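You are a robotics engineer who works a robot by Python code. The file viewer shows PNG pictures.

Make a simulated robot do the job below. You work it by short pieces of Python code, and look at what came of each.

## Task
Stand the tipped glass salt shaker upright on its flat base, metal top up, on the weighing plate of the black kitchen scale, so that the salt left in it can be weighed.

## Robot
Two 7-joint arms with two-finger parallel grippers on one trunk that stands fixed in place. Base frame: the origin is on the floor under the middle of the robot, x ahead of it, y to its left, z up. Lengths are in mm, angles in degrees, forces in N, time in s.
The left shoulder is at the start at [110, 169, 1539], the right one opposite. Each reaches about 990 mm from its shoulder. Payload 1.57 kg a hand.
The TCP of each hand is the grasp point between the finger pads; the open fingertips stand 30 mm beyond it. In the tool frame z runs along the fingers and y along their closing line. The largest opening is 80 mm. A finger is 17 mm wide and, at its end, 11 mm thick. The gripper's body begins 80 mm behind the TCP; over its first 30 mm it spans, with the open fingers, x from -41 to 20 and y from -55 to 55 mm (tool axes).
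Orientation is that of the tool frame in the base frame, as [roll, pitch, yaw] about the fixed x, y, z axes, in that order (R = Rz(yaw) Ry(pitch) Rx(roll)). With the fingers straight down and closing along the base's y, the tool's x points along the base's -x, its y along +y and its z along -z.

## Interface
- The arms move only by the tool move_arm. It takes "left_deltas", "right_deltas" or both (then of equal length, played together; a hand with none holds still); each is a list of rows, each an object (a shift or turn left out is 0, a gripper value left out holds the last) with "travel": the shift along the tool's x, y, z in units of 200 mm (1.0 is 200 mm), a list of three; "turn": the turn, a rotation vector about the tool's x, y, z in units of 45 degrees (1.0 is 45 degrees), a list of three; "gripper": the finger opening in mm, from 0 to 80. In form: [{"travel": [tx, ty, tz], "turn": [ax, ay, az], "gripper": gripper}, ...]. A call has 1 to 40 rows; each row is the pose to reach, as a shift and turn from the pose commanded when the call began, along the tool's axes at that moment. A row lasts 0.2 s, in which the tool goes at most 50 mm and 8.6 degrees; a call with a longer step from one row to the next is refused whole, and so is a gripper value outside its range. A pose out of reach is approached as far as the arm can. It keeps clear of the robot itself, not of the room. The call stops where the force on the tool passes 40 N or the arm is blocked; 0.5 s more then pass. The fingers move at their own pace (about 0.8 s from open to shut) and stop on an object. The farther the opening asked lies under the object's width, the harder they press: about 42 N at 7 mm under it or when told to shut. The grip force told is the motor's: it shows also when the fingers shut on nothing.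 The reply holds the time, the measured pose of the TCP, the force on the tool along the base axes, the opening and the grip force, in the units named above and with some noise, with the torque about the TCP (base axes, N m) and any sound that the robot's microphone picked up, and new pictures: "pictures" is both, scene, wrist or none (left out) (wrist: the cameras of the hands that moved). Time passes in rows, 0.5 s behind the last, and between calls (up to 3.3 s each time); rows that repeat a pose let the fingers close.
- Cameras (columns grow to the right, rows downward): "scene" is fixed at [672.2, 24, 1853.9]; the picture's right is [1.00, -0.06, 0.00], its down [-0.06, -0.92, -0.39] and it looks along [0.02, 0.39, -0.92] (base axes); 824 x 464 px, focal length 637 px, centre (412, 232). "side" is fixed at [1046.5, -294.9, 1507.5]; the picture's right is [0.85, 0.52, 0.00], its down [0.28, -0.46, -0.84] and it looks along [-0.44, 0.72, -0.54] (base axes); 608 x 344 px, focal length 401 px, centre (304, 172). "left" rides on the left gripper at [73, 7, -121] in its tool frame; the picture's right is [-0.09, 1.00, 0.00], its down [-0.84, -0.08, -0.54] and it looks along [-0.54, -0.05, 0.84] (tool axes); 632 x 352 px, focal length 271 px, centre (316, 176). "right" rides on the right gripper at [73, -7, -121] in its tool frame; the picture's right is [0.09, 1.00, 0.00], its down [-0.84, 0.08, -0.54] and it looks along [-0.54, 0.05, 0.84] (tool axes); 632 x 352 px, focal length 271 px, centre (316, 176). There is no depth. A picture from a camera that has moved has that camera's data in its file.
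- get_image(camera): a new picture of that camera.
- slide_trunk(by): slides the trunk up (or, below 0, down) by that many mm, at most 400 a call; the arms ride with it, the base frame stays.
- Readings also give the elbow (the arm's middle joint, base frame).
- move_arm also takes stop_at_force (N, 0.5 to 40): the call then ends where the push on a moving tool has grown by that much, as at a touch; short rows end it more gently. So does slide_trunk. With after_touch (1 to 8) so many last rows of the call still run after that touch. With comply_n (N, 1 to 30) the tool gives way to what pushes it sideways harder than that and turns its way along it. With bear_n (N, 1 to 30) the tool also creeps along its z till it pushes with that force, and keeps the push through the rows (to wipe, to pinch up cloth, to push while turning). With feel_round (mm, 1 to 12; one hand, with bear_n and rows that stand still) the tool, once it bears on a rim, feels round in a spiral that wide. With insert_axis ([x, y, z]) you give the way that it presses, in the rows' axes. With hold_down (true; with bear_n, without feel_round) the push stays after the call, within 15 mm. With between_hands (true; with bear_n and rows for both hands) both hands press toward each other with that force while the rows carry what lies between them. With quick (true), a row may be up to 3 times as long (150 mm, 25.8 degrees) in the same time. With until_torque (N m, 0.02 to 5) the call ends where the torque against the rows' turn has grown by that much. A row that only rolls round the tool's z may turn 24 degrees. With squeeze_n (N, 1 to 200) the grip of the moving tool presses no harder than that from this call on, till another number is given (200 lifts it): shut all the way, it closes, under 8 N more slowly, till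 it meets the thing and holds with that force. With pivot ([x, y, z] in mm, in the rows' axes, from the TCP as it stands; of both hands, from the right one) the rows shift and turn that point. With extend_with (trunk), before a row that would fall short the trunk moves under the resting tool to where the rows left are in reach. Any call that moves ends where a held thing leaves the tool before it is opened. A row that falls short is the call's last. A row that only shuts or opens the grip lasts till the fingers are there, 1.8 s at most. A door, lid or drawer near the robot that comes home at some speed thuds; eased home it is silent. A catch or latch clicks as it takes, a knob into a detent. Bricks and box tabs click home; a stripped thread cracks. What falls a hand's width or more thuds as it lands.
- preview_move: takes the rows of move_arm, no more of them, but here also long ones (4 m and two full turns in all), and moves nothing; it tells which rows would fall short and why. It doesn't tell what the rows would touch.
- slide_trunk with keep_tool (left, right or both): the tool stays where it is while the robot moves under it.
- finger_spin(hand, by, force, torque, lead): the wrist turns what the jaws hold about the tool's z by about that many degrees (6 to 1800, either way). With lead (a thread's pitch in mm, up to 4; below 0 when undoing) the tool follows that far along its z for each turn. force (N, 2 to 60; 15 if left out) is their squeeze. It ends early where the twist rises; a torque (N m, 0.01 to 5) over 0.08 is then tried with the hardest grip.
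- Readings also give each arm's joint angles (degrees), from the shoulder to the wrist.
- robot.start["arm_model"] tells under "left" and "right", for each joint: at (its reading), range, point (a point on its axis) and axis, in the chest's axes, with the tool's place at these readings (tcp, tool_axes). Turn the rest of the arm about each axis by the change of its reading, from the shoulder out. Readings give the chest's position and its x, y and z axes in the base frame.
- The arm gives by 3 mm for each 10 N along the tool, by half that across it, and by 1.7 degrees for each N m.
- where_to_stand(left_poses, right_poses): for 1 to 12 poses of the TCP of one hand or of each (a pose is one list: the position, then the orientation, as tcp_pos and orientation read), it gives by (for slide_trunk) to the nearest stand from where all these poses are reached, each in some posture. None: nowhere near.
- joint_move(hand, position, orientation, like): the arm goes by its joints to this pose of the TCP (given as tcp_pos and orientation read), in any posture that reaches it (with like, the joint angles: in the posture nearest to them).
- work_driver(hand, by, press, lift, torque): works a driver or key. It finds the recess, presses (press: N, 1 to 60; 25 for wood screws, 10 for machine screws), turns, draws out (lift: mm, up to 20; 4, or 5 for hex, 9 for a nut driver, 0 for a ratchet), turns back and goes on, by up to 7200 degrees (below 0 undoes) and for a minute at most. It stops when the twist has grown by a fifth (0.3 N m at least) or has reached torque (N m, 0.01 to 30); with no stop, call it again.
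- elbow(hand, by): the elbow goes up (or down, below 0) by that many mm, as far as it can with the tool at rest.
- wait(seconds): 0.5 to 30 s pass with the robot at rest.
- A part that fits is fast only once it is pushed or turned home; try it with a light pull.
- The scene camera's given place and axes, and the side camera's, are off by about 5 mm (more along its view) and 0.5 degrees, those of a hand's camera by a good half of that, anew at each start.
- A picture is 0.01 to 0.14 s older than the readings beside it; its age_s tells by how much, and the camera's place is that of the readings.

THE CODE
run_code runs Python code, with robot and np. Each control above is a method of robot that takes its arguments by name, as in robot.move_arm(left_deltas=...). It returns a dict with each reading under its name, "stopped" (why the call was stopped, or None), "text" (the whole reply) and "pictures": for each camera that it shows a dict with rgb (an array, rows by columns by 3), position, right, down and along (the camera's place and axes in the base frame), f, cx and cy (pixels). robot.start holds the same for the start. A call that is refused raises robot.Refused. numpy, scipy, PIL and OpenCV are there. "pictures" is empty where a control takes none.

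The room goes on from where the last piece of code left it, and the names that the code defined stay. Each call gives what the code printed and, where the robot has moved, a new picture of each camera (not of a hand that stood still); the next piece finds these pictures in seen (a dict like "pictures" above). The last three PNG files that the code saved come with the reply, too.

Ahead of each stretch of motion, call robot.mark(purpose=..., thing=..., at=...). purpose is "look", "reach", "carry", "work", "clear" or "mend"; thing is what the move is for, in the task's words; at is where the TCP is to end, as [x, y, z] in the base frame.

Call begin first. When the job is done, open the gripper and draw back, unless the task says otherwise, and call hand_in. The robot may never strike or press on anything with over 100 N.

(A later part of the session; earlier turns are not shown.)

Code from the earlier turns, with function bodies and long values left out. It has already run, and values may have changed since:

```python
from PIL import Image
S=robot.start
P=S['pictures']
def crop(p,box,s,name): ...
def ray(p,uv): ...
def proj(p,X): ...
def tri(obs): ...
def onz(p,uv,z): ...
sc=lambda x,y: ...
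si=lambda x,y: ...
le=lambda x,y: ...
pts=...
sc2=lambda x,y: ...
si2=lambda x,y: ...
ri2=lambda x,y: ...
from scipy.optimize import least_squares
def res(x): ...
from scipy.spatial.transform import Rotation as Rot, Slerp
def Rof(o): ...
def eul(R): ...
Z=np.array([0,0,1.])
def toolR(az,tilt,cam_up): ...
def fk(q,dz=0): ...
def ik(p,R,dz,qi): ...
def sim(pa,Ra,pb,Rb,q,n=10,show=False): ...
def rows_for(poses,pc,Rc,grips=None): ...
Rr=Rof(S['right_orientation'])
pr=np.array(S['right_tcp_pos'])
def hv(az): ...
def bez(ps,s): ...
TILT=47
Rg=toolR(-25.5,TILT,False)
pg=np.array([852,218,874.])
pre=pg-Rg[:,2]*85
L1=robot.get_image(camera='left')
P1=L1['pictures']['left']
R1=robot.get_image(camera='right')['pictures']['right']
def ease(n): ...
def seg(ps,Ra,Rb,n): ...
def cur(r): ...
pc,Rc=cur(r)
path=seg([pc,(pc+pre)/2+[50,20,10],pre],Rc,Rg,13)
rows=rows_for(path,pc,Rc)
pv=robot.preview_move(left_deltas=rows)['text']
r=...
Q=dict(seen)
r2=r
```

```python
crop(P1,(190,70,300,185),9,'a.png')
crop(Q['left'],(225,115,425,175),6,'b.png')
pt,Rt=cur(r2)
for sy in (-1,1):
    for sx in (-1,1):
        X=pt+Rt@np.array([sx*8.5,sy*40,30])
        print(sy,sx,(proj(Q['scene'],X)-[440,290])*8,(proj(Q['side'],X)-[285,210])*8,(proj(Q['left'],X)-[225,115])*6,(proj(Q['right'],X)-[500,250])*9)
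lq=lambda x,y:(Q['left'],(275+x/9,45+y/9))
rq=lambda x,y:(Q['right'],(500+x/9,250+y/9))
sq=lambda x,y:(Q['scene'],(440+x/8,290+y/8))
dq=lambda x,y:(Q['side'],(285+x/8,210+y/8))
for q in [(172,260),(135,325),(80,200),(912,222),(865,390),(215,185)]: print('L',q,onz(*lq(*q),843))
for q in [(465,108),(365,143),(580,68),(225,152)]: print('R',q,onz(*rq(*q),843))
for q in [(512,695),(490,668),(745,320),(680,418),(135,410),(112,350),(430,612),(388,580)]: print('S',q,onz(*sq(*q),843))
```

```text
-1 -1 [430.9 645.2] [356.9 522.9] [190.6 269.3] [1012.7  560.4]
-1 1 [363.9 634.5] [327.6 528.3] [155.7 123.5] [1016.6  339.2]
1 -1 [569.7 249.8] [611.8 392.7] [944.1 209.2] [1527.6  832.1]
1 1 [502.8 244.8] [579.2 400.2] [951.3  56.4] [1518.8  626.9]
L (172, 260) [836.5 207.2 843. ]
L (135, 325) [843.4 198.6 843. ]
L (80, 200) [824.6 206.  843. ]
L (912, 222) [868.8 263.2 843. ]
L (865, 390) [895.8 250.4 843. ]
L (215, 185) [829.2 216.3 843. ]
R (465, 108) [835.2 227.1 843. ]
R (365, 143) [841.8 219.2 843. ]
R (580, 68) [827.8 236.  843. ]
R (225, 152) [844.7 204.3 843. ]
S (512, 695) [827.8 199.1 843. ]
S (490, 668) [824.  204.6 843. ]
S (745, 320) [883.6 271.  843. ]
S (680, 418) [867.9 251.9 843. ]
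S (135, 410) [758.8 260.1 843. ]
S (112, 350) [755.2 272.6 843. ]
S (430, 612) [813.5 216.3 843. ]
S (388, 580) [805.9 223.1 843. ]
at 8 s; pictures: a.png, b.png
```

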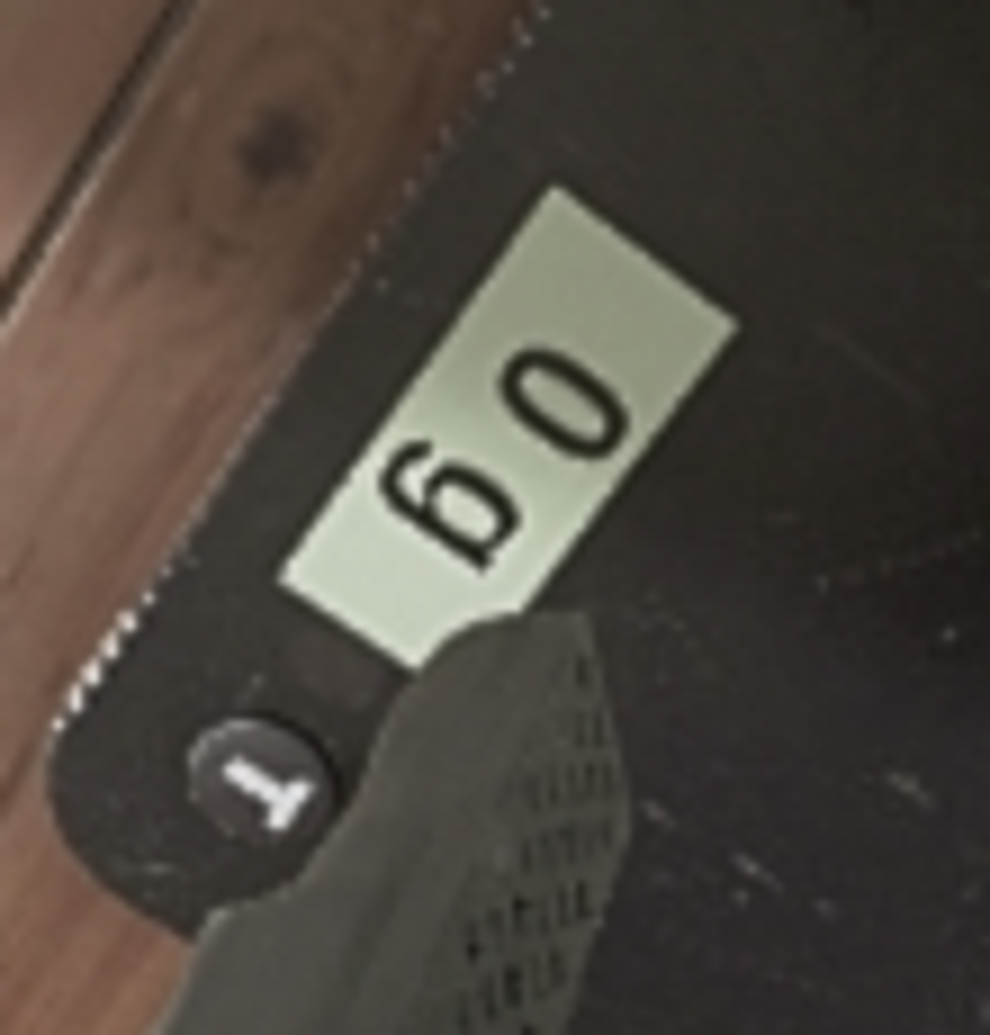

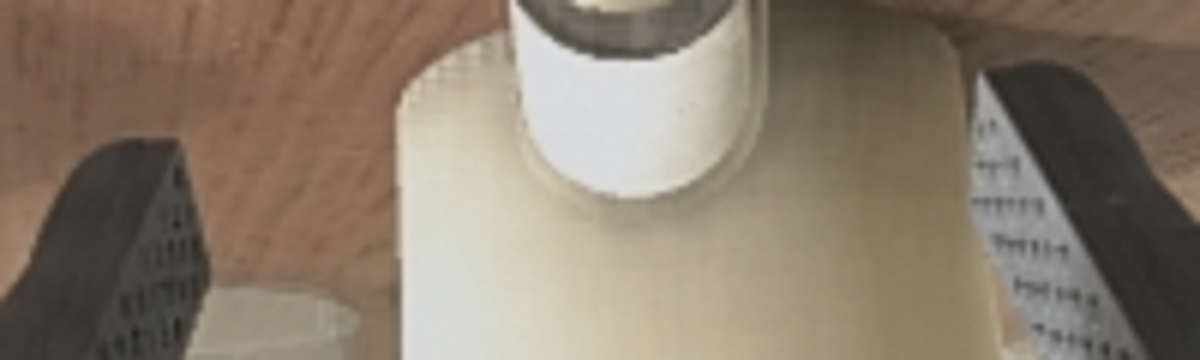

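```python
l1=lambda x,y:(P1,(190+x/9,70+y/9))
l1b=lambda x,y:(P1,(x/2,y/2))
lf=lambda x,y:(Q['left'],(225+x/6,115+y/6))
names={id(P['scene']):0,id(Q['scene']):0,id(P['side']):1,id(Q['side']):1,id(P['left']):2,id(P1):2,id(Q['left']):2,id(P['right']):3,id(Q['right']):3,id(R1):3}
def corr(p,e):
    B=np.stack([p['right'],p['down'],p['along']],1)
    B2=B@Rot.from_rotvec(np.radians(e[3:])).as_matrix()
    d=dict(p);d['position']=p['position']+B@e[:3];d['right'],d['down'],d['along']=B2.T
    return d
F={k:list(v) for k,v in pts.items()}
F['dispTL'].append(l1(740,324));F['dispBL'].append(l1(553,183));F['dispBR'].append(l1(277,579));F['T'].append(l1(270,791));F['knot'].append(l1(274,150))
F['logo'].append(l1b(732,409));F['corner'].append(l1b(1064,425));F['spot'].append(l1b(658,516))
F['sp1']=[lq(172,260),rq(465,108)];F['sp2']=[lq(135,325),rq(365,143)]
F['door']=[(P['right'],(230+597/5,10+618/5)),(Q['right'],(379.5,249.5)),(Q['left'],(160.5,124)),l1b(155,585)]
plane={'knot':0,'knot2':0,'corner':0,'spot':0,'sp1':0,'sp2':0,'door':0,'dispTL':1,'dispTR':1,'dispBL':1,'dispBR':1,'logo':1}
tip=lambda sy,sx:pt+Rt@np.array([sx*8.5,sy*40,30])
K=[(tip(-1,1),lf(177,140)),(tip(-1,-1),lf(210,280)),(tip(1,1),lf(980,72)),(tip(1,-1),lf(970,222)),
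 (tip(1,-1),sq(556,280)),(tip(1,1),sq(492,276)),(tip(-1,-1),sq(417,688)),
 (tip(1,1),dq(582,417)),(tip(-1,-1),dq(345,542)),(tip(-1,1),rq(1000,372))]
pl0=np.array(S['left_tcp_pos']);Rl0=Rof(S['left_orientation'])
K+=[(pl0+Rl0@np.array([8.5,40,30]),(P['scene'],(170+513/7,341/7))),(pl0+Rl0@np.array([-8.5,40,30]),(P['scene'],(170+613/7,337/7)))]
K+=[(pr+Rr@np.array([-8.5,40,30]),(P['side'],(100+632/5,80+738/5)))]
keys=list(F)
top=[lq(*q) for q in [(312,600),(340,650),(400,697),(490,718),(570,706),(635,660),(672,590)]]+[rq(*q) for q in [(408,318),(450,385),(540,468),(630,545),(712,590),(520,365),(640,465)]]+[sq(655,485),sq(605,645),dq(600,623),dq(550,655),dq(527,710)]
bot=[lq(*q) for q in [(335,800),(365,865),(420,910),(495,928),(570,910),(635,860),(668,790)]]+[sq(897,558),sq(837,742),dq(665,785),dq(648,835),dq(690,762)]
th=np.linspace(0,2*np.pi,241)
def axis(az,el): return hv(az)*np.cos(np.radians(el))+Z*np.sin(np.radians(el))
def circ(c,a,r):
    u=np.cross(a,Z if abs(a[2])<.9 else [1,0,0]);u/=np.linalg.norm(u);v=np.cross(a,u)
    return c+r*(np.outer(np.cos(th),u)+np.outer(np.sin(th),v))
def dpoly(pp,q):
    a=pp[:-1];b=pp[1:]-a;t=np.clip(((q-a)*b).sum(1)/(b*b).sum(1),0,1)
    return np.min(np.linalg.norm(a+b*t[:,None]-q,axis=1))
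def res(x):
    E=x[:24].reshape(4,6);zz=x[24:26];sh=x[26:34];X=x[34:].reshape(-1,3);r=[]
    cc={}
    def C(p):
        if id(p) not in cc: cc[id(p)]=corr(p,E[names[id(p)]])
        return cc[id(p)]
    for i in range(4):
        k=1 if i<2 else .55
        r+=list(E[i]/(k*np.array([4,4,7,.4,.4,.4])))
    for k,Xk in zip(keys,X):
        for p,uv in F[k]: r+=list((proj(C(p),Xk)-uv)/.6)
        if k in plane: r.append((Xk[2]-zz[plane[k]])/.4)
    for Xk,(p,uv) in K: r+=list((proj(C(p),Xk)-uv)/1.)
    a=axis(sh[3],sh[4])
    cb=circ(sh[:3],a,sh[6]);ct=circ(sh[:3]+a*sh[5],a,sh[7])
    for p,uv in top: r.append(dpoly(proj(C(p),ct),np.array(uv))/.7)
    for p,uv in bot: r.append(dpoly(proj(C(p),cb),np.array(uv))/.7)
    return np.array(r)
x0=np.r_[np.zeros(24),845,864,893,202,868,155,-3,48,19,16,np.concatenate([tri(F[k])[0] for k in keys])]
s=least_squares(res,x0,loss='soft_l1',max_nfev=80)
E=s.x[:24].reshape(4,6)
sd=np.sqrt(np.diag(np.linalg.inv(s.jac.T@s.jac)))
print(np.round(E,2).tolist());print('z',s.x[24:26],sd[24:26]);print('shaker',s.x[26:34],sd[26:34]);print(np.sqrt(np.mean(s.fun**2)),np.abs(s.fun).max());print(s.fun)
sh=s.x[26:34];ZC,ZS=s.x[24:26]
```

```text
[[1.72, 0.34, 3.18, 0.35, -0.04, -0.3], [-1.29, -0.66, 2.32, 0.19, 0.13, -0.15], [-2.94, -0.98, -3.23, -0.06, 0.22, -0.06], [0.46, -1.33, 0.46, 0.31, -0.15, -0.09]]
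z [849.3 866.3] [0.8 1.1]
shaker [894.7 206.2 870.7 154.9  -3.6  47.4  18.2  16.3] [1.3 0.8 0.9 0.5 1.  1.1 0.5 0.4]
0.6515513527094433 4.005289740847047
[ 0.4  0.1  0.5  0.9 -0.1 -0.7 -0.3 -0.2  0.3  0.5  0.3 -0.4 -1.3 -0.4
 -0.8 -0.3  1.  -0.3  0.2 -0.6  0.1  1.4 -0.7 -0.4  0.2 -0.3 -0.4  0.2
  0.3 -0.2 -0.2  0.1 -0.   0.   0.6  0.4 -0.1  0.4 -0.3  0.1 -0.8 -0.1
  0.5  0.2  0.6 -0.5 -0.4  0.8 -0.2 -0.2 -0.  -0.3  0.8  0.5 -0.7 -0.1
  0.5  0.1  0.5 -0.6 -0.2  0.3  0.6  0.1 -0.7 -0.3  0.1 -0.6  0.7  0.1
  0.3 -0.8 -0.8  0.   0.  -0.6 -0.7 -0.1 -0.5  0.1  0.1 -0.4  0.5 -0.4
 -0.2  0.1  0.1  0.2 -0.  -0.4  0.6  0.2 -0.3  0.4  0.6 -0.  -0.  -0.
  0.4  0.  -0.1 -0.4  0.2 -0.3 -0.2 -0.  -0.   0.3 -0.1 -0.4 -0.6  0.7
  0.4 -0.4 -0.6 -0.5  1.2  0.2 -0.3  0.4  0.6 -0.8  0.7  0.1  1.9 -2.5
  1.4 -0.8  1.3 -0.3 -2.3 -0.1 -2.1 -0.3  1.   0.8  0.6  0.6  0.7 -0.6
 -0.7  0.   1.  -0.2  4.   1.  -0.   0.6  0.1  0.5 -0.1  0.1  0.3  0.1
  0.5  0.5  0.3  0.3  0.1  0.4  0.6  0.1  0.3  0.2  0.1  1.   0.   0.7
  0.1  0.2  0.3  0.1  0.1  0.3  0.4  0.2  0.3  0.2  0.3  0.1  0.4  0.3
  0.2]
at 8 s; pictures: none, as the robot has not moved
```

```python
cam={'scene':0,'side':1,'left':2,'right':3}
CC=lambda D,k:corr(D[k],E[cam[k]])
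a0=axis(154.9,-2.6)
print('cap tip',tri([(CC(Q,'left'),lq(476,317)[1]),(CC(Q,'scene'),sq(462,512)[1])]))
base0=sh[:3]-a0*4.5
G=base0+a0*38
Rg=toolR(-25.1,TILT,False)
zt=ZC+5+26.7
pg=G-Rg[:,2]*(zt-G[2])/np.cos(np.radians(TILT))
print('G',G,'pg',pg)
pc,Rc=cur(r2)
path=seg([pc,pg-Rg[:,2]*45,pg],Rc,Rg,7)
rows=rows_for(path,pc,Rc,[76,72,68,64,60,60,60])
pv=robot.preview_move(left_deltas=rows)['text'];print(pv)
if 'every row' in pv:
    robot.mark(purpose='reach',thing='glass salt shaker',at=[float(v) for v in pg])
    r=robot.move_arm(left_deltas=rows);print(r['text'])
```

```text
cap tip (array([821.6, 239.1, 863.8]), [array([-1.1, -0.2]), array([ 0.3, -0.4])])
G [864.4 220.4 869.2] pg [852.9 225.8 881. ]
every row is in reach
t: 9.4
left_tcp_pos: [850.0, 226.0, 880.1]
left_orientation: [180.0, 47.1, 154.7]
left_contact_force: [0.6, -0.3, -1.1]
left_moment: [-0.07, 0.0, -0.05]
left_finger_gap: 59.9
left_gripper_force: 0.1
left_joint angles: [-8.7, 24.4, 16.2, 5.8, 44.3, -22.2, -51.3]
left_elbow: [492.5, 247.8, 1047.5]
right_tcp_pos: [714.3, -20.2, 903.4]
right_orientation: [180.0, -0.2, -179.9]
right_contact_force: [-0.6, 0.3, 0.5]
right_moment: [-0.01, -0.01, 0.02]
right_finger_gap: 80.1
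right_gripper_force: 0.0
right_joint angles: [-20.5, 33.2, 4.5, -0.3, -1.5, -32.8, 11.3]
right_elbow: [517.3, -57.5, 1179.8]
left joints allow a turn about the tool's z of: [130.0, -250.0]
trunk travel left (down, up): [-593.0, 297.0]
chest position: [4.7, 0.9, 1192.3]
chest axes: [[1.0, -0.0001, -0.0038], [0.0001, 1.0, -0.0007], [0.0038, 0.0007, 1.0]]
at 9 s; pictures: scene, left, side
```

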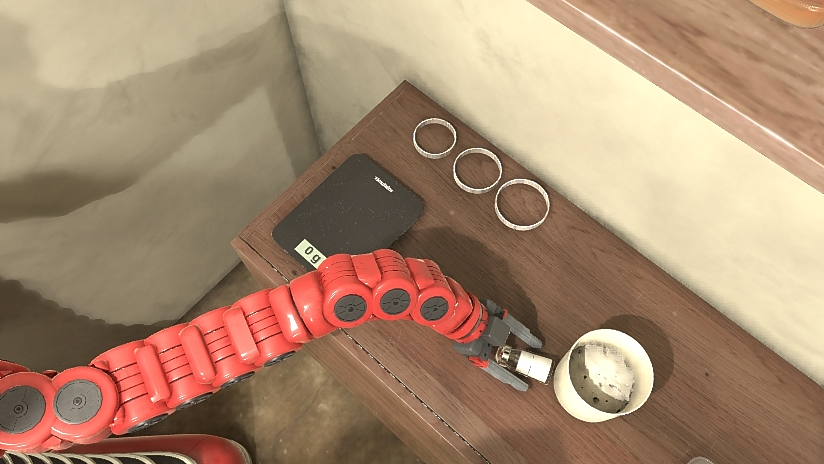

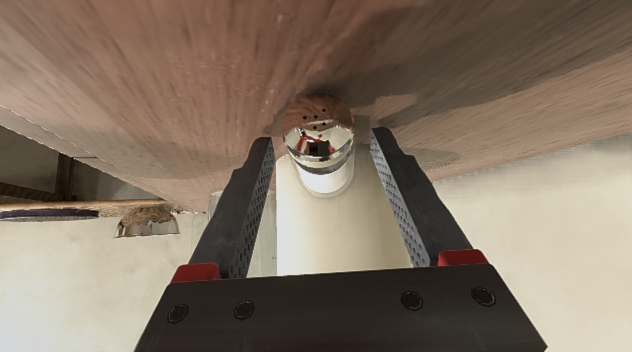

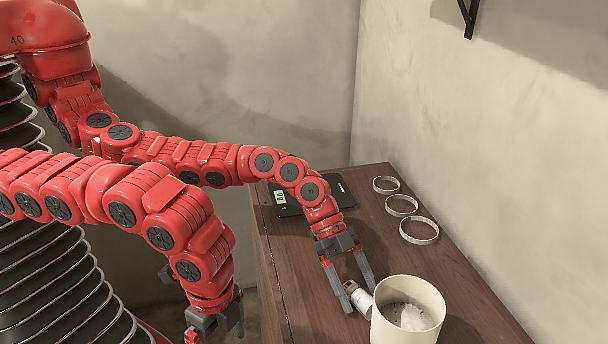

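```python
from PIL import ImageDraw
Q3=dict(seen);r3=r
def overlay(p,box,s_,name,base,a,extra=[]):
    im=Image.fromarray(np.asarray(p['rgb']).astype(np.uint8)).crop(box)
    im=im.resize((im.width*s_,im.height*s_),Image.BICUBIC);d=ImageDraw.Draw(im)
    for t,rr,col in [(0,21,'cyan'),(4.5,sh[6],'red'),(4.5+sh[5],sh[7],'red'),(85,1,'yellow')]:
        pp=(proj(p,circ(base+a*t,a,rr))-box[:2])*s_
        d.line([tuple(v) for v in pp],fill=col)
    for X in extra:
        u=(proj(p,X)-box[:2])*s_;d.ellipse([u[0]-3,u[1]-3,u[0]+3,u[1]+3],fill='lime')
    im.save(name)
pc,Rc=cur(r3)
ex=[pc+Rc@np.array([sx*8.5,sy*30,30]) for sx in(-1,1) for sy in(-1,1)]
overlay(CC(Q3,'left'),(245,80,405,215),7,'a.png',base0,a0,ex)
overlay(CC(Q3,'scene'),(470,310,580,410),9,'b.png',base0,a0,ex)
overlay(CC(Q3,'side'),(315,250,395,330),11,'c.png',base0,a0,ex)
print(Rc.T@(G-pc))
```

```text
[-2.5  1.1 18.7]
at 9 s; pictures: a.png, b.png, c.png
```

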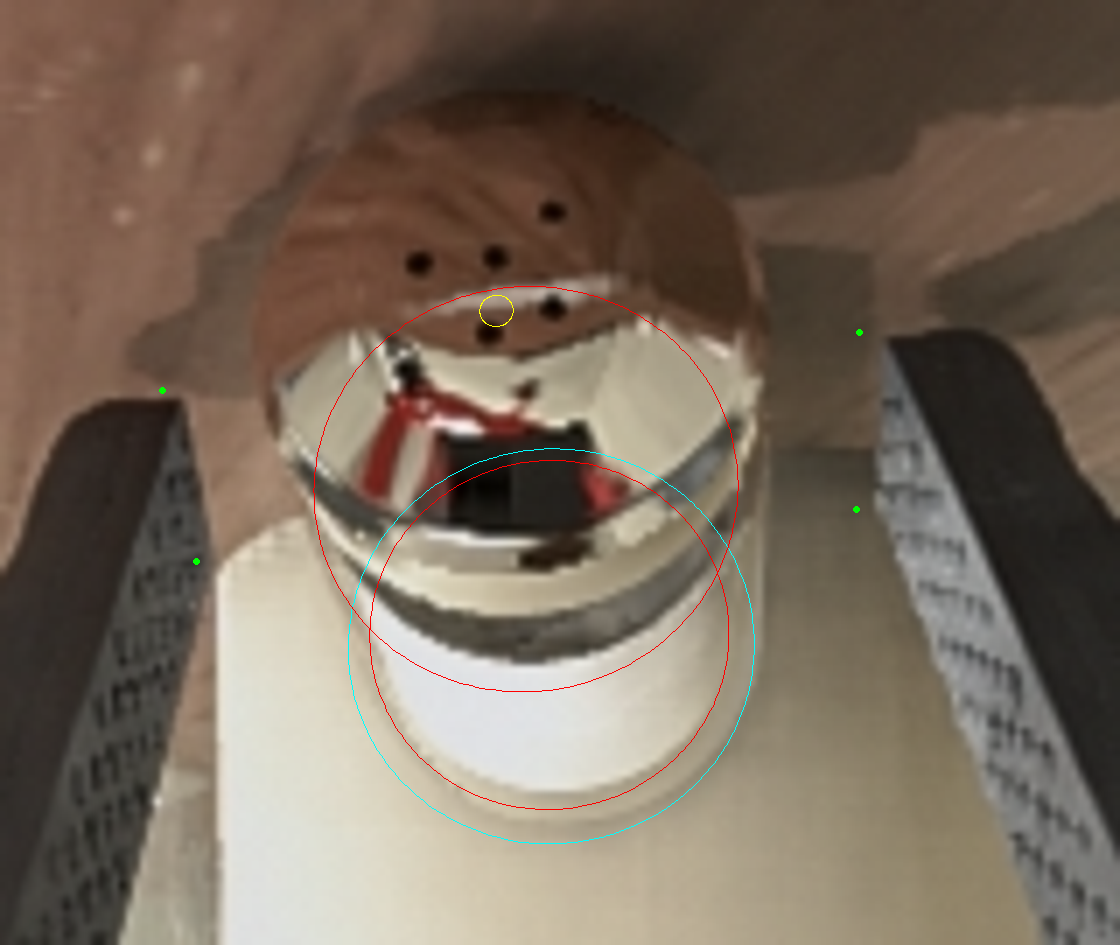

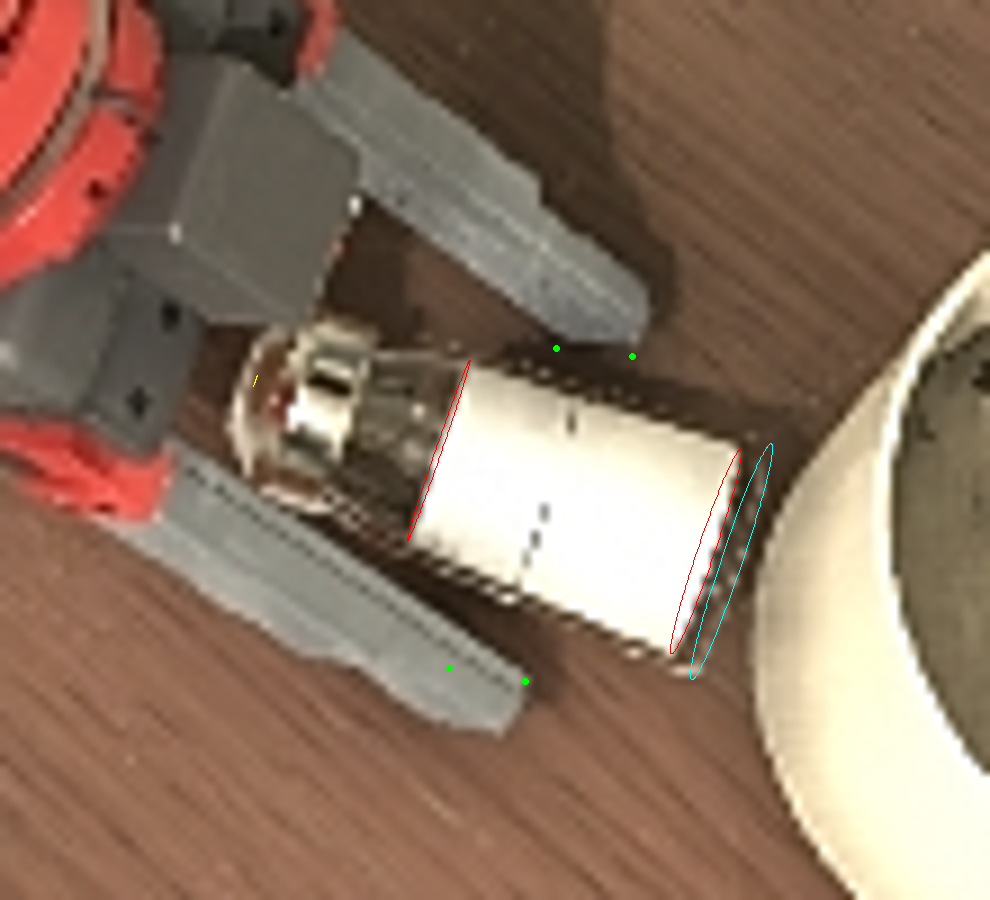

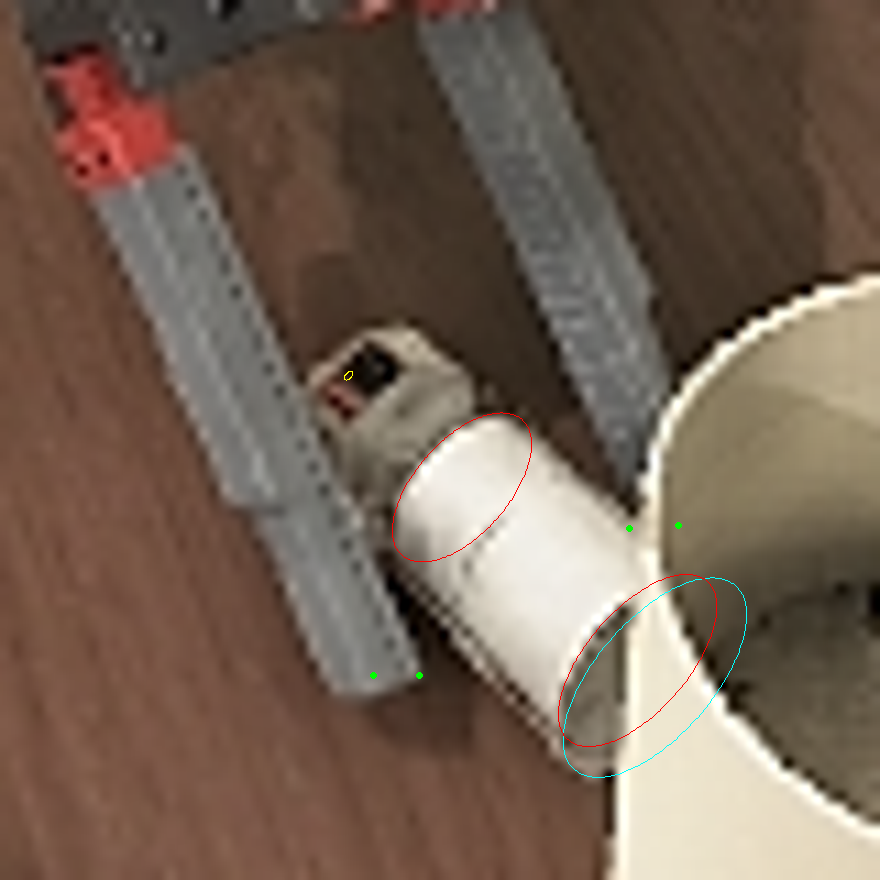

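```python
r=robot.move_arm(left_deltas=[{'gripper':0}],squeeze_n=25);print(r['text'])
```

```text
t: 10.7
left_tcp_pos: [853.5, 225.1, 882.4]
left_orientation: [-179.9, 46.9, 154.7]
left_contact_force: [-1.4, 0.2, 0.4]
left_mean force: [0.38, -0.02, 0.28]
left_moment: [0.05, 0.01, 0.04]
left_finger_gap: 38.1
left_gripper_force: 22.8
left_joint angles: [-8.7, 24.7, 16.0, 5.5, 43.7, -22.1, -51.5]
left_elbow: [498.3, 247.7, 1053.9]
right_tcp_pos: [714.3, -20.2, 903.4]
right_orientation: [180.0, -0.2, -179.9]
right_contact_force: [1.1, -0.3, -0.3]
right_mean force: [0.22, 0.08, -0.23]
right_moment: [0.0, 0.0, -0.02]
right_finger_gap: 80.1
right_gripper_force: 0.0
right_joint angles: [-20.5, 33.2, 4.5, -0.3, -1.5, -32.8, 11.3]
right_elbow: [518.5, -60.9, 1179.2]
left joints allow a turn about the tool's z of: [130.0, -250.0]
trunk travel left (down, up): [-593.0, 297.0]
chest position: [4.7, 0.9, 1192.3]
chest axes: [[1.0, 0.0, -0.0038], [0.0, 1.0, -0.0007], [0.0038, 0.0007, 1.0]]
at 11 s; pictures: scene, left, side
```

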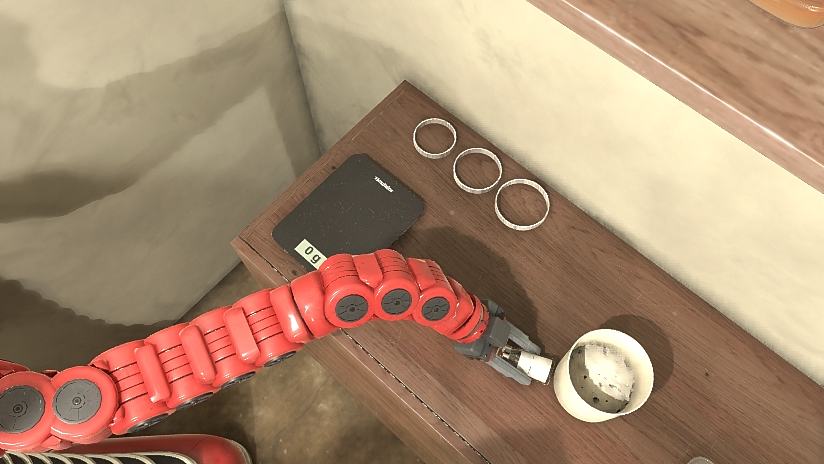

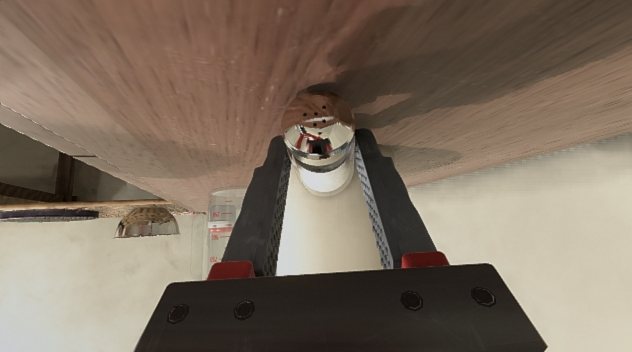

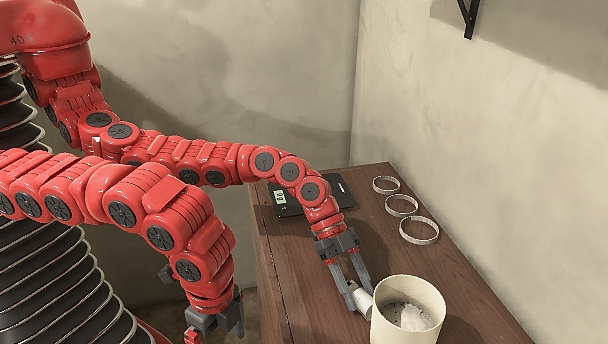

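```python
Q4=dict(seen);r4=r
pc,Rc=cur(r4)
crop(Q4['left'],(265,80,375,205),8,'a.png')
cs=[onz(CC(P,'scene'),sc(*q)[1],ZS) for q in [(688,395),(1045,678),(598,1145),(232,820)]]
ctr=np.mean(cs,0);print('scale centre',ctr)
tgt=ctr+hv(45)*8
print('tip',tri([(CC(Q,'left'),lq(476,317)[1]),(CC(Q3,'left'),(245+496/7,80+258/7)),(CC(Q,'scene'),sq(462,512)[1])]))
a1=axis(154.9,-3.2)
aT=Rc.T@a1; bT=Rc.T@(base0-pc); bT[1]=0; aT[1]=0; aT/=np.linalg.norm(aT)
print(np.round(aT,3).tolist(),bT)
def placeR(az,aT):
    R=toolR(az,45,True);v=R@aT;ax=np.cross(v,Z)
    return Rot.from_rotvec(ax/np.linalg.norm(ax)*np.arccos(v@Z)).as_matrix()@R
def carry(az,n=20):
    Rp=placeR(az,aT);pp=tgt-Rp@bT;hov=pp+Z*22
    sl=Slerp([0,1],Rot.from_matrix([Rc,Rp]))
    ps=[pc,pc+hv(155)*40+Z*110,hov+Z*70+[30,-30,0],hov]
    u=np.linspace(0,1,n+1)[1:];w=np.clip((u-.1)/.87,0,1);w=.4*w+.6*(3*w**2-2*w**3)
    return [(bez(ps,s),sl(min(t,1)).as_matrix()) for s,t in zip(ease(n),w)],pp,Rp
for az in (75,85,95):
    path,pp,Rp=carry(az)
    full=path+[(pp,Rp),(pp-Rp[:,2]*50,Rp),(pp-Rp[:,2]*100+Z*30,Rp)]
    print(az,robot.preview_move(left_deltas=rows_for(full,pc,Rc))['text'])
path,pp,Rp=carry(85)
prev=(pc,Rc)
for p,R in path:
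    c=circ(p+R@bT,R@aT,21)
    print(p,'step %.0f %.1f'%(np.linalg.norm(p-prev[0]),np.degrees(Rot.from_matrix(prev[1].T@R).magnitude())),'low %.0f pot %.0f el %.0f'%(c[:,2].min(),np.linalg.norm(c[:,:2]-[964,185],axis=1).min()-59,np.degrees(np.arcsin(min(1,(R@aT)[2])))),'cam',p+R@[90,0,-115]);prev=(p,R)
```

```text
scale centre [593.2 480.1 866.3]
tip (array([821.9, 239.5, 863.6]), [array([-0.4, -0.5]), array([-2.1,  0.2]), array([ 0.4, -0.7])])
[0.723, 0.0, -0.691] [-25.7   0.   44.2]
75 every row is in reach
85 every row is in reach
95 every row is in reach
[850.  227.  891.6] step 10 0.0 low 859 pot 11 el -3 cam [718.6 289.3 904.5]
[844.7 230.5 902.4] step 12 0.0 low 870 pot 17 el -3 cam [713.3 292.8 915.2]
[837.3 236.1 914. ] step 15 3.2 low 880 pot 27 el -1 cam [707.9 301.2 932.8]
[827.4 244.2 926. ] step 18 4.4 low 889 pot 40 el 2 cam [701.3 312.7 952.9]
[815.  255.1 937.8] step 20 5.4 low 897 pot 56 el 6 cam [693.3 326.7 974.8]
[800.2 268.6 948.7] step 23 6.3 low 905 pot 75 el 11 cam [684.3 342.9 997.5]
[783.1 284.7 958.5] step 25 7.0 low 911 pot 98 el 17 cam [ 674.5  360.3 1020.3]
[764.2 302.9 966.7] step 28 7.5 low 915 pot 124 el 23 cam [ 664.3  378.2 1042. ]
[744.  322.7 973.1] step 29 7.9 low 919 pot 154 el 30 cam [ 654.   395.5 1062. ]
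[723.2 343.4 977.4] step 30 8.2 low 920 pot 185 el 37 cam [ 643.9  411.5 1079.4]
[702.5 364.3 979.6] step 29 8.3 low 921 pot 216 el 44 cam [ 634.5  425.5 1093.4]
[682.5 384.5 979.8] step 28 8.3 low 920 pot 248 el 51 cam [ 626.   436.9 1103.8]
[664.  403.4 978. ] step 27 8.1 low 918 pot 278 el 58 cam [ 618.5  445.5 1110.2]
[647.3 420.5 974.4] step 24 7.7 low 916 pot 305 el 64 cam [ 612.2  451.2 1112.8]
[633.  435.2 969.4] step 21 7.2 low 912 pot 330 el 71 cam [ 607.1  454.2 1111.9]
[621.3 447.3 963.4] step 18 6.6 low 908 pot 350 el 76 cam [ 603.2  455.  1108.1]
[612.  456.8 956.7] step 15 5.8 low 903 pot 367 el 82 cam [ 600.5  454.  1102.2]
[605.3 463.8 949.8] step 12 4.8 low 898 pot 379 el 86 cam [ 598.8  452.  1095.2]
[600.6 468.5 943.2] step 9 3.7 low 893 pot 388 el 89 cam [ 597.7  449.8 1088. ]
[597.6 471.5 937.4] step 7 1.1 low 888 pot 393 el 90 cam [ 595.8  450.6 1081.9]
at 11 s; pictures: scene, side, a.png
```

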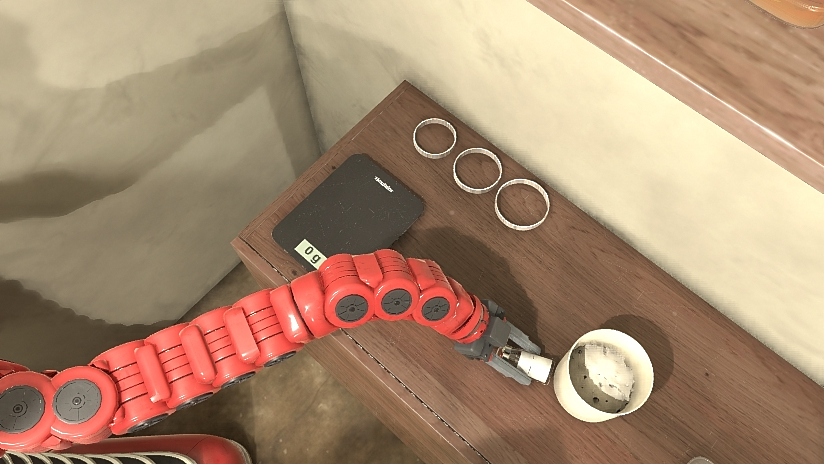

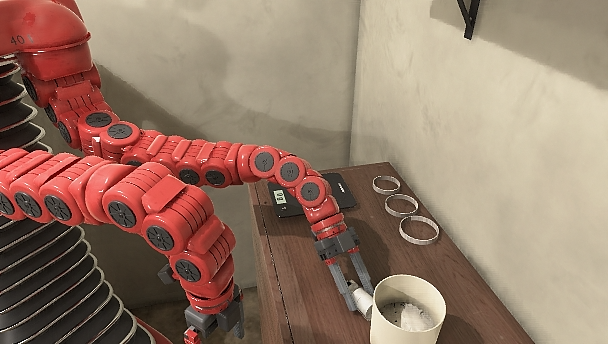

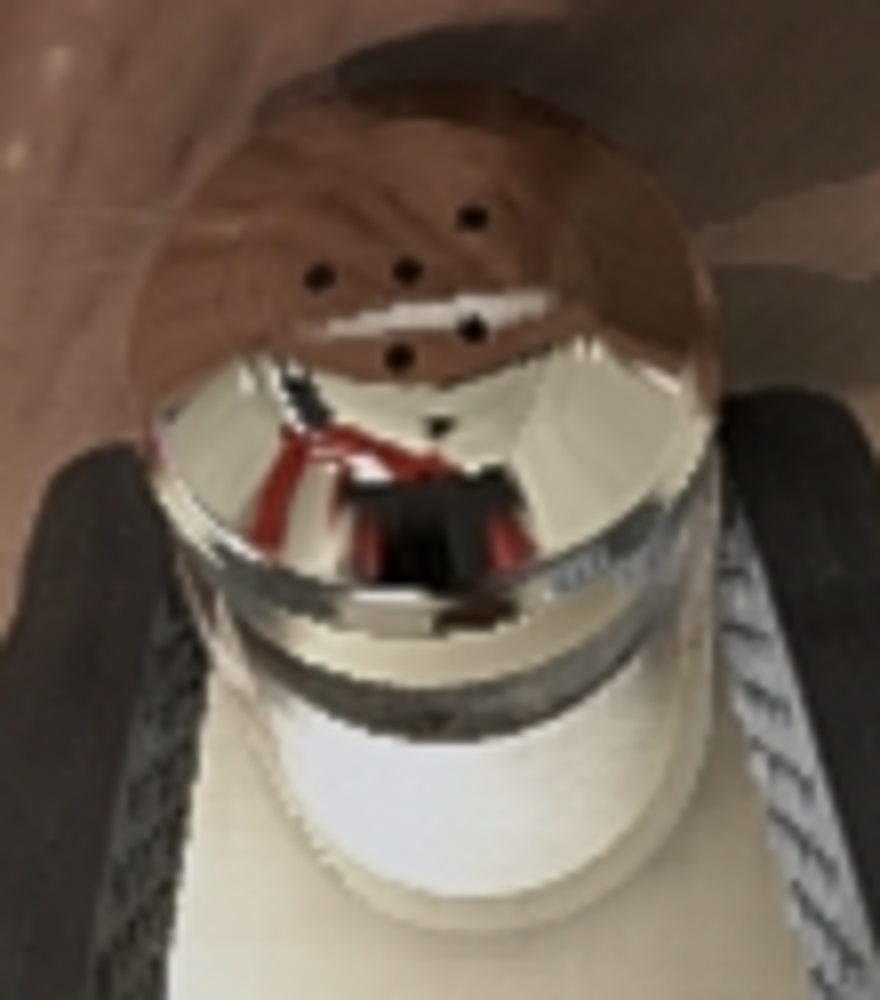

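```python
robot.mark(purpose='carry',thing='glass salt shaker',at=[float(v) for v in pp])
r=robot.move_arm(left_deltas=rows_for(path,pc,Rc));print(r['text'])
```

```text
t: 15.3
left_tcp_pos: [594.3, 471.1, 937.5]
left_orientation: [-179.9, -46.4, 85.3]
left_contact_force: [-0.6, 0.3, -0.6]
left_moment: [-0.01, 0.01, 0.01]
left_finger_gap: 38.1
left_gripper_force: 23.0
left_joint angles: [-23.3, 13.5, 35.8, 19.9, 9.0, -39.4, -114.7]
left_elbow: [401.4, 269.3, 1032.4]
right_tcp_pos: [714.0, -20.2, 903.4]
right_orientation: [180.0, -0.2, -179.9]
right_contact_force: [0.2, 0.0, -0.9]
right_moment: [0.01, 0.04, -0.02]
right_finger_gap: 80.1
right_gripper_force: 0.1
right_joint angles: [-20.3, 33.1, 4.4, -0.1, -1.4, -32.9, 11.4]
right_elbow: [521.9, -61.4, 1176.2]
left joints allow a turn about the tool's z of: [50.0, -280.0]
trunk travel left (down, up): [-593.0, 297.0]
chest position: [3.8, 1.3, 1193.2]
chest axes: [[1.0, 0.0, -0.0034], [0.0, 1.0, -0.0008], [0.0034, 0.0008, 1.0]]
at 15 s; pictures: scene, left, side
```

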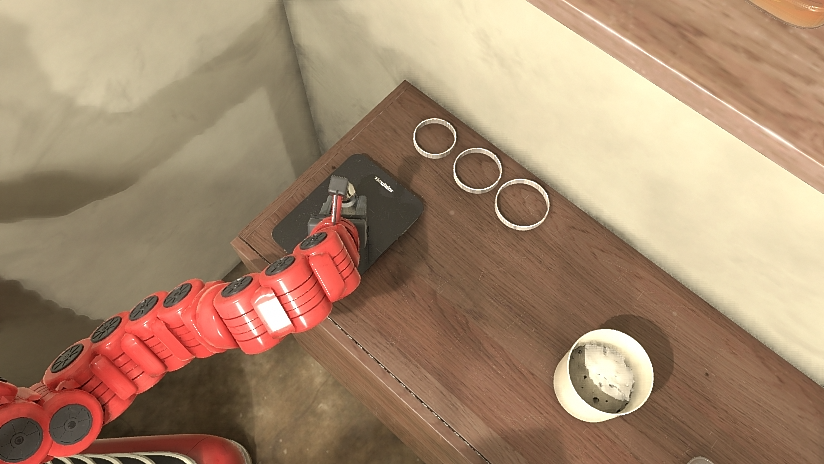

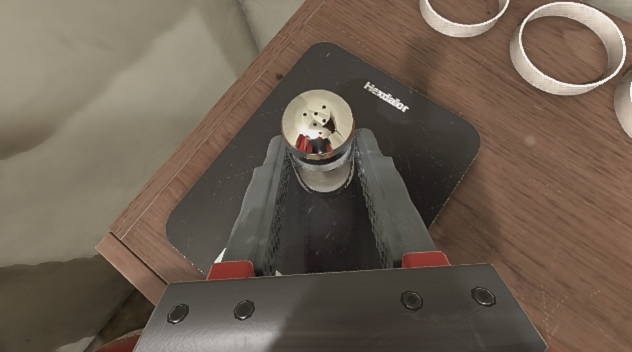

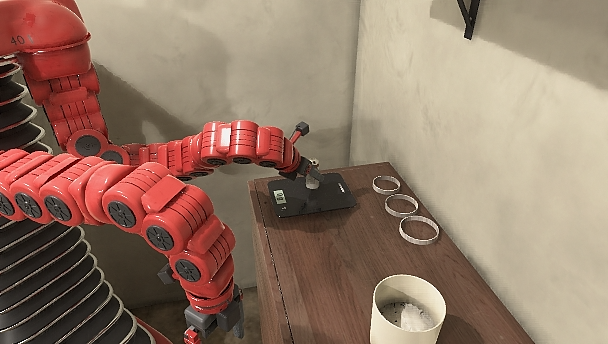

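```python
Q5=dict(seen);r5=r
pc,Rc=cur(r5)
crop(Q5['left'],(265,80,375,205),8,'a.png')
overlay(CC(Q5,'side'),(280,140,350,210),12,'b.png',pc+Rc@bT,Rc@aT)
print(np.round(Rc@aT,3).tolist(),pc+Rc@bT)
print('logo',tri([(CC(Q5,'left'),(386.5,97.5)),(corr(P1,E[2]),l1b(732,409)[1]),(CC(P,'scene'),sc(818,572)[1]),(CC(P,'side'),si(608,227)[1])]))
dn=pc-Z*24
for ret in ([dn-Rc[:,2]*45,dn-Rc[:,2]*80+Z*15,dn-Rc[:,2]*100+Z*45],):
    print(robot.preview_move(left_deltas=rows_for([(dn,Rc)]+[(p,Rc) for p in ret],pc,Rc))['text'])
```

```text
[0.001, -0.002, 1.0] [595.4 485.4 888.4]
logo (array([655.6, 544.4, 867. ]), [array([-4. , -0.1]), array([-1.2,  0.9]), array([ 0.5, -0.1]), array([0.5, 0.1])])
left hand would fall short: row 2, 3, 4 (row 2: joint 3, 6 at its end (1 is at the shoulder); short by 29.0 mm and 0.0 degrees; another posture of the arm reaches the last pose; with extend_with the robot looks for a place from which the rows are in reach)
at 15 s; pictures: scene, side, a.png, b.png
```

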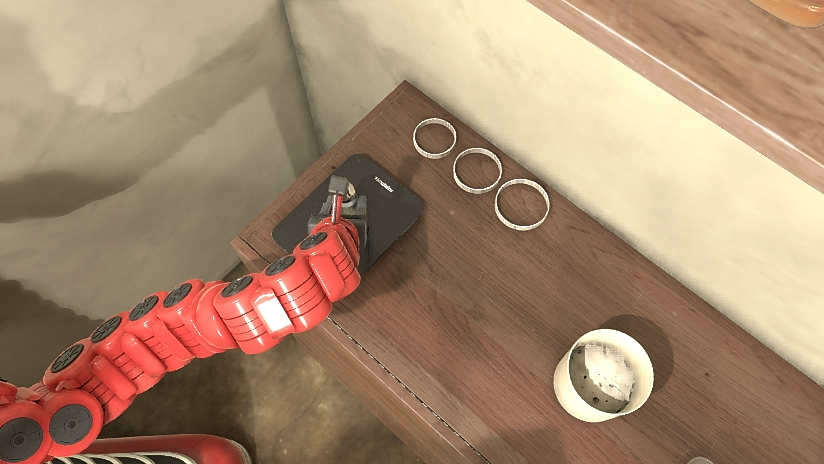

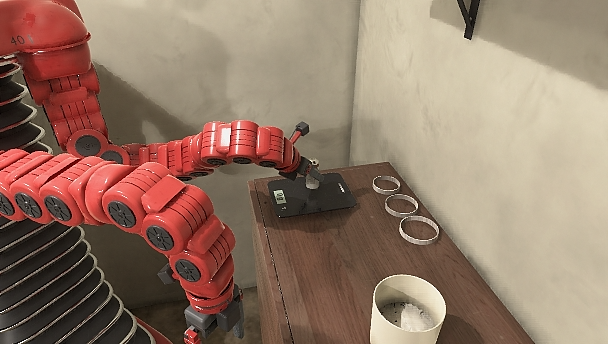

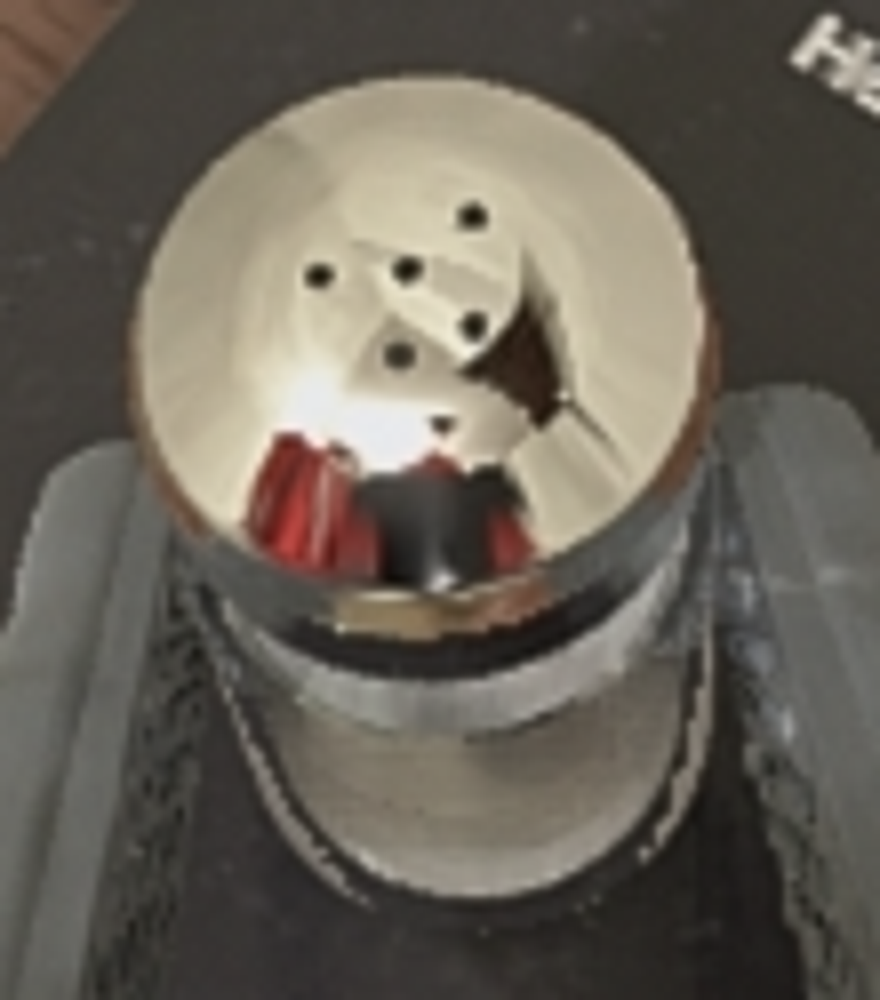

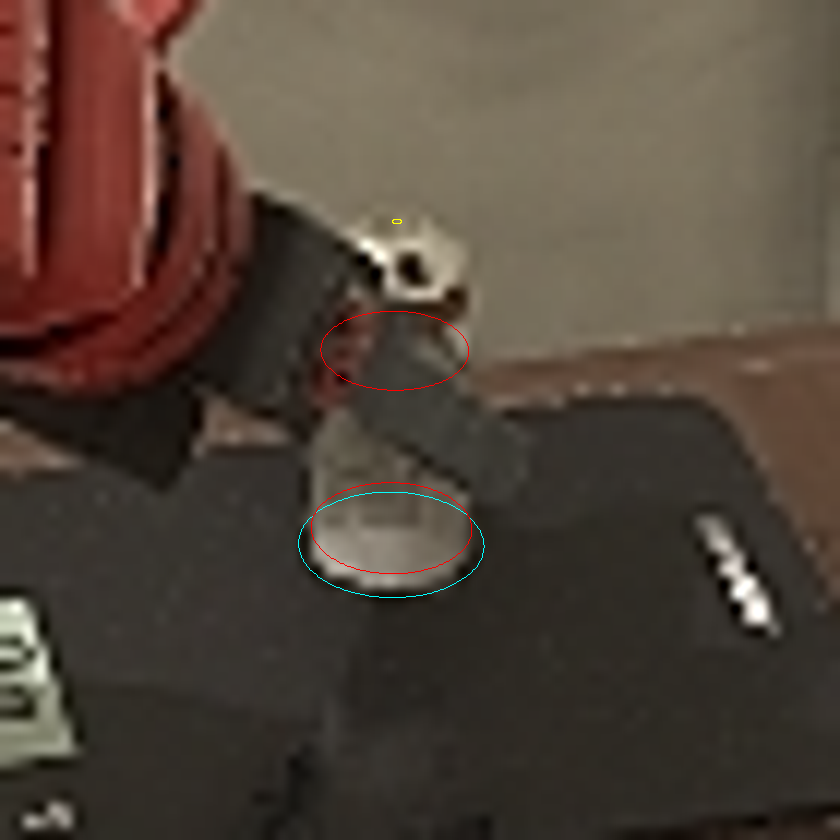

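```python
aT2=cur(r4)[1].T@axis(154.9,-3.9);aT2[1]=0;aT2/=np.linalg.norm(aT2)
Rp=placeR(85.3,aT2)
b=pc+Rc@bT
sl=Slerp([0,1],Rot.from_matrix([Rc,Rp]))
path=[]
for i,d in enumerate([4.5,9,13.5,17,19,20.2,21.4,22.6,23.8,25,26.2,27.4]):
    w=min(1,(i+1)/4);R=sl(w).as_matrix()
    path.append((b+np.array([4,2,0])*w-Z*d-R@bT,R))
rows=rows_for(path,pc,Rc)
pv=robot.preview_move(left_deltas=rows)['text'];print(pv)
if 'every row' in pv:
    robot.mark(purpose='carry',thing='glass salt shaker',at=[float(v) for v in path[7][0]])
    r=robot.move_arm(left_deltas=rows,stop_at_force=3);print(r['text'])
    print(cur(r)[0]+cur(r)[1]@bT)
```

```text
every row is in reach
t: 17.3
left_tcp_pos: [599.6, 470.5, 919.9]
left_orientation: [179.5, -46.7, 85.6]
left_contact_force: [0.2, 0.2, -0.7]
left_moment: [0.0, -0.01, 0.01]
left_finger_gap: 38.1
left_gripper_force: 23.0
left_joint angles: [-16.6, 13.5, 29.4, 21.3, -0.5, -39.6, -115.9]
left_elbow: [406.4, 270.8, 1007.7]
right_tcp_pos: [714.0, -20.1, 903.3]
right_orientation: [180.0, -0.2, -179.9]
right_contact_force: [0.3, 0.3, 0.5]
right_moment: [0.0, 0.01, 0.01]
right_finger_gap: 80.1
right_gripper_force: 0.1
right_joint angles: [-20.4, 33.1, 4.4, -0.2, -1.4, -32.9, 11.4]
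right_elbow: [518.8, -60.0, 1177.4]
left joints allow a turn about the tool's z of: [60.0, -290.0]
trunk travel left (down, up): [-593.0, 297.0]
chest position: [4.3, 1.4, 1194.5]
chest axes: [[1.0, 0.0001, -0.0034], [-0.0001, 1.0, -0.0008], [0.0034, 0.0008, 1.0]]
stopped in row 8 (left hand): the force on the tool changed by as much as was asked; the commanded pose now lies on the row's line, as far along as the tool got
[601.1 485.  870.9]
at 17 s; pictures: scene, left, side
```

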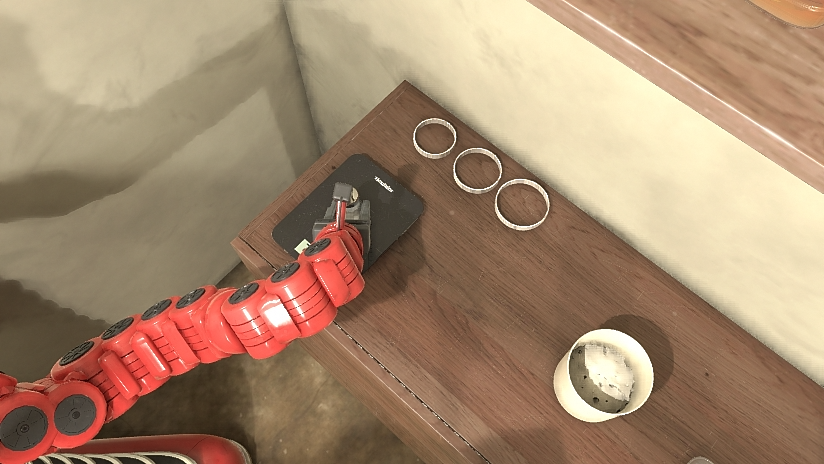

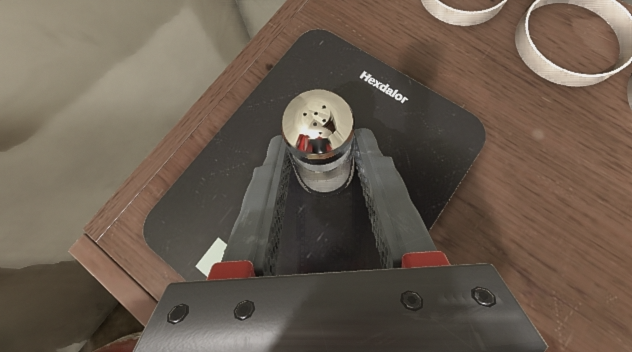

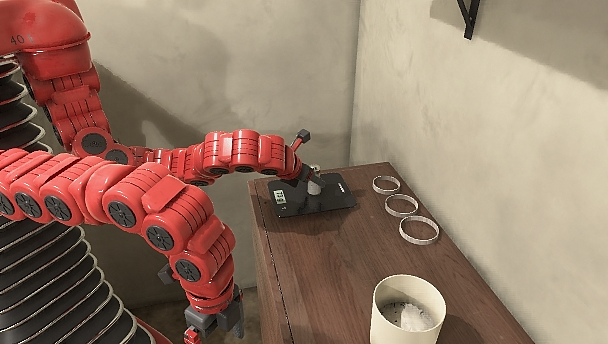

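```python
Q6=dict(seen);r6=r
ims=[];fs=[]
for i in range(4):
    g=robot.get_image(camera='side');ims.append(np.asarray(g['pictures']['side']['rgb'],float))
    print({k:g.get(k) for k in('t','left_tcp_pos','left_contact_force')})
def rect(p,rgb,name):
    import cv2
    u,v=np.meshgrid(np.linspace(-45,45,540),np.linspace(22,-22,264))
    X=np.array([533,421,ZS])+u[...,None]*hv(-45.3)+v[...,None]*hv(44.7)
    m=proj(p,X).astype(np.float32)-.5
    return cv2.remap(np.asarray(rgb).astype(np.uint8),m[...,0],m[...,1],cv2.INTER_CUBIC)
Image.fromarray(np.vstack([rect(CC(Q6,'side'),np.mean(ims,0),0),rect(CC(Q5,'side'),Q5['side']['rgb'],0)])).save('a.png')
crop(Q6['left'],(265,55,425,205),6,'b.png')
```

```text
{'t': None, 'left_tcp_pos': None, 'left_contact_force': None}
{'t': None, 'left_tcp_pos': None, 'left_contact_force': None}
{'t': None, 'left_tcp_pos': None, 'left_contact_force': None}
{'t': None, 'left_tcp_pos': None, 'left_contact_force': None}
at 17 s; pictures: a.png, b.png
```

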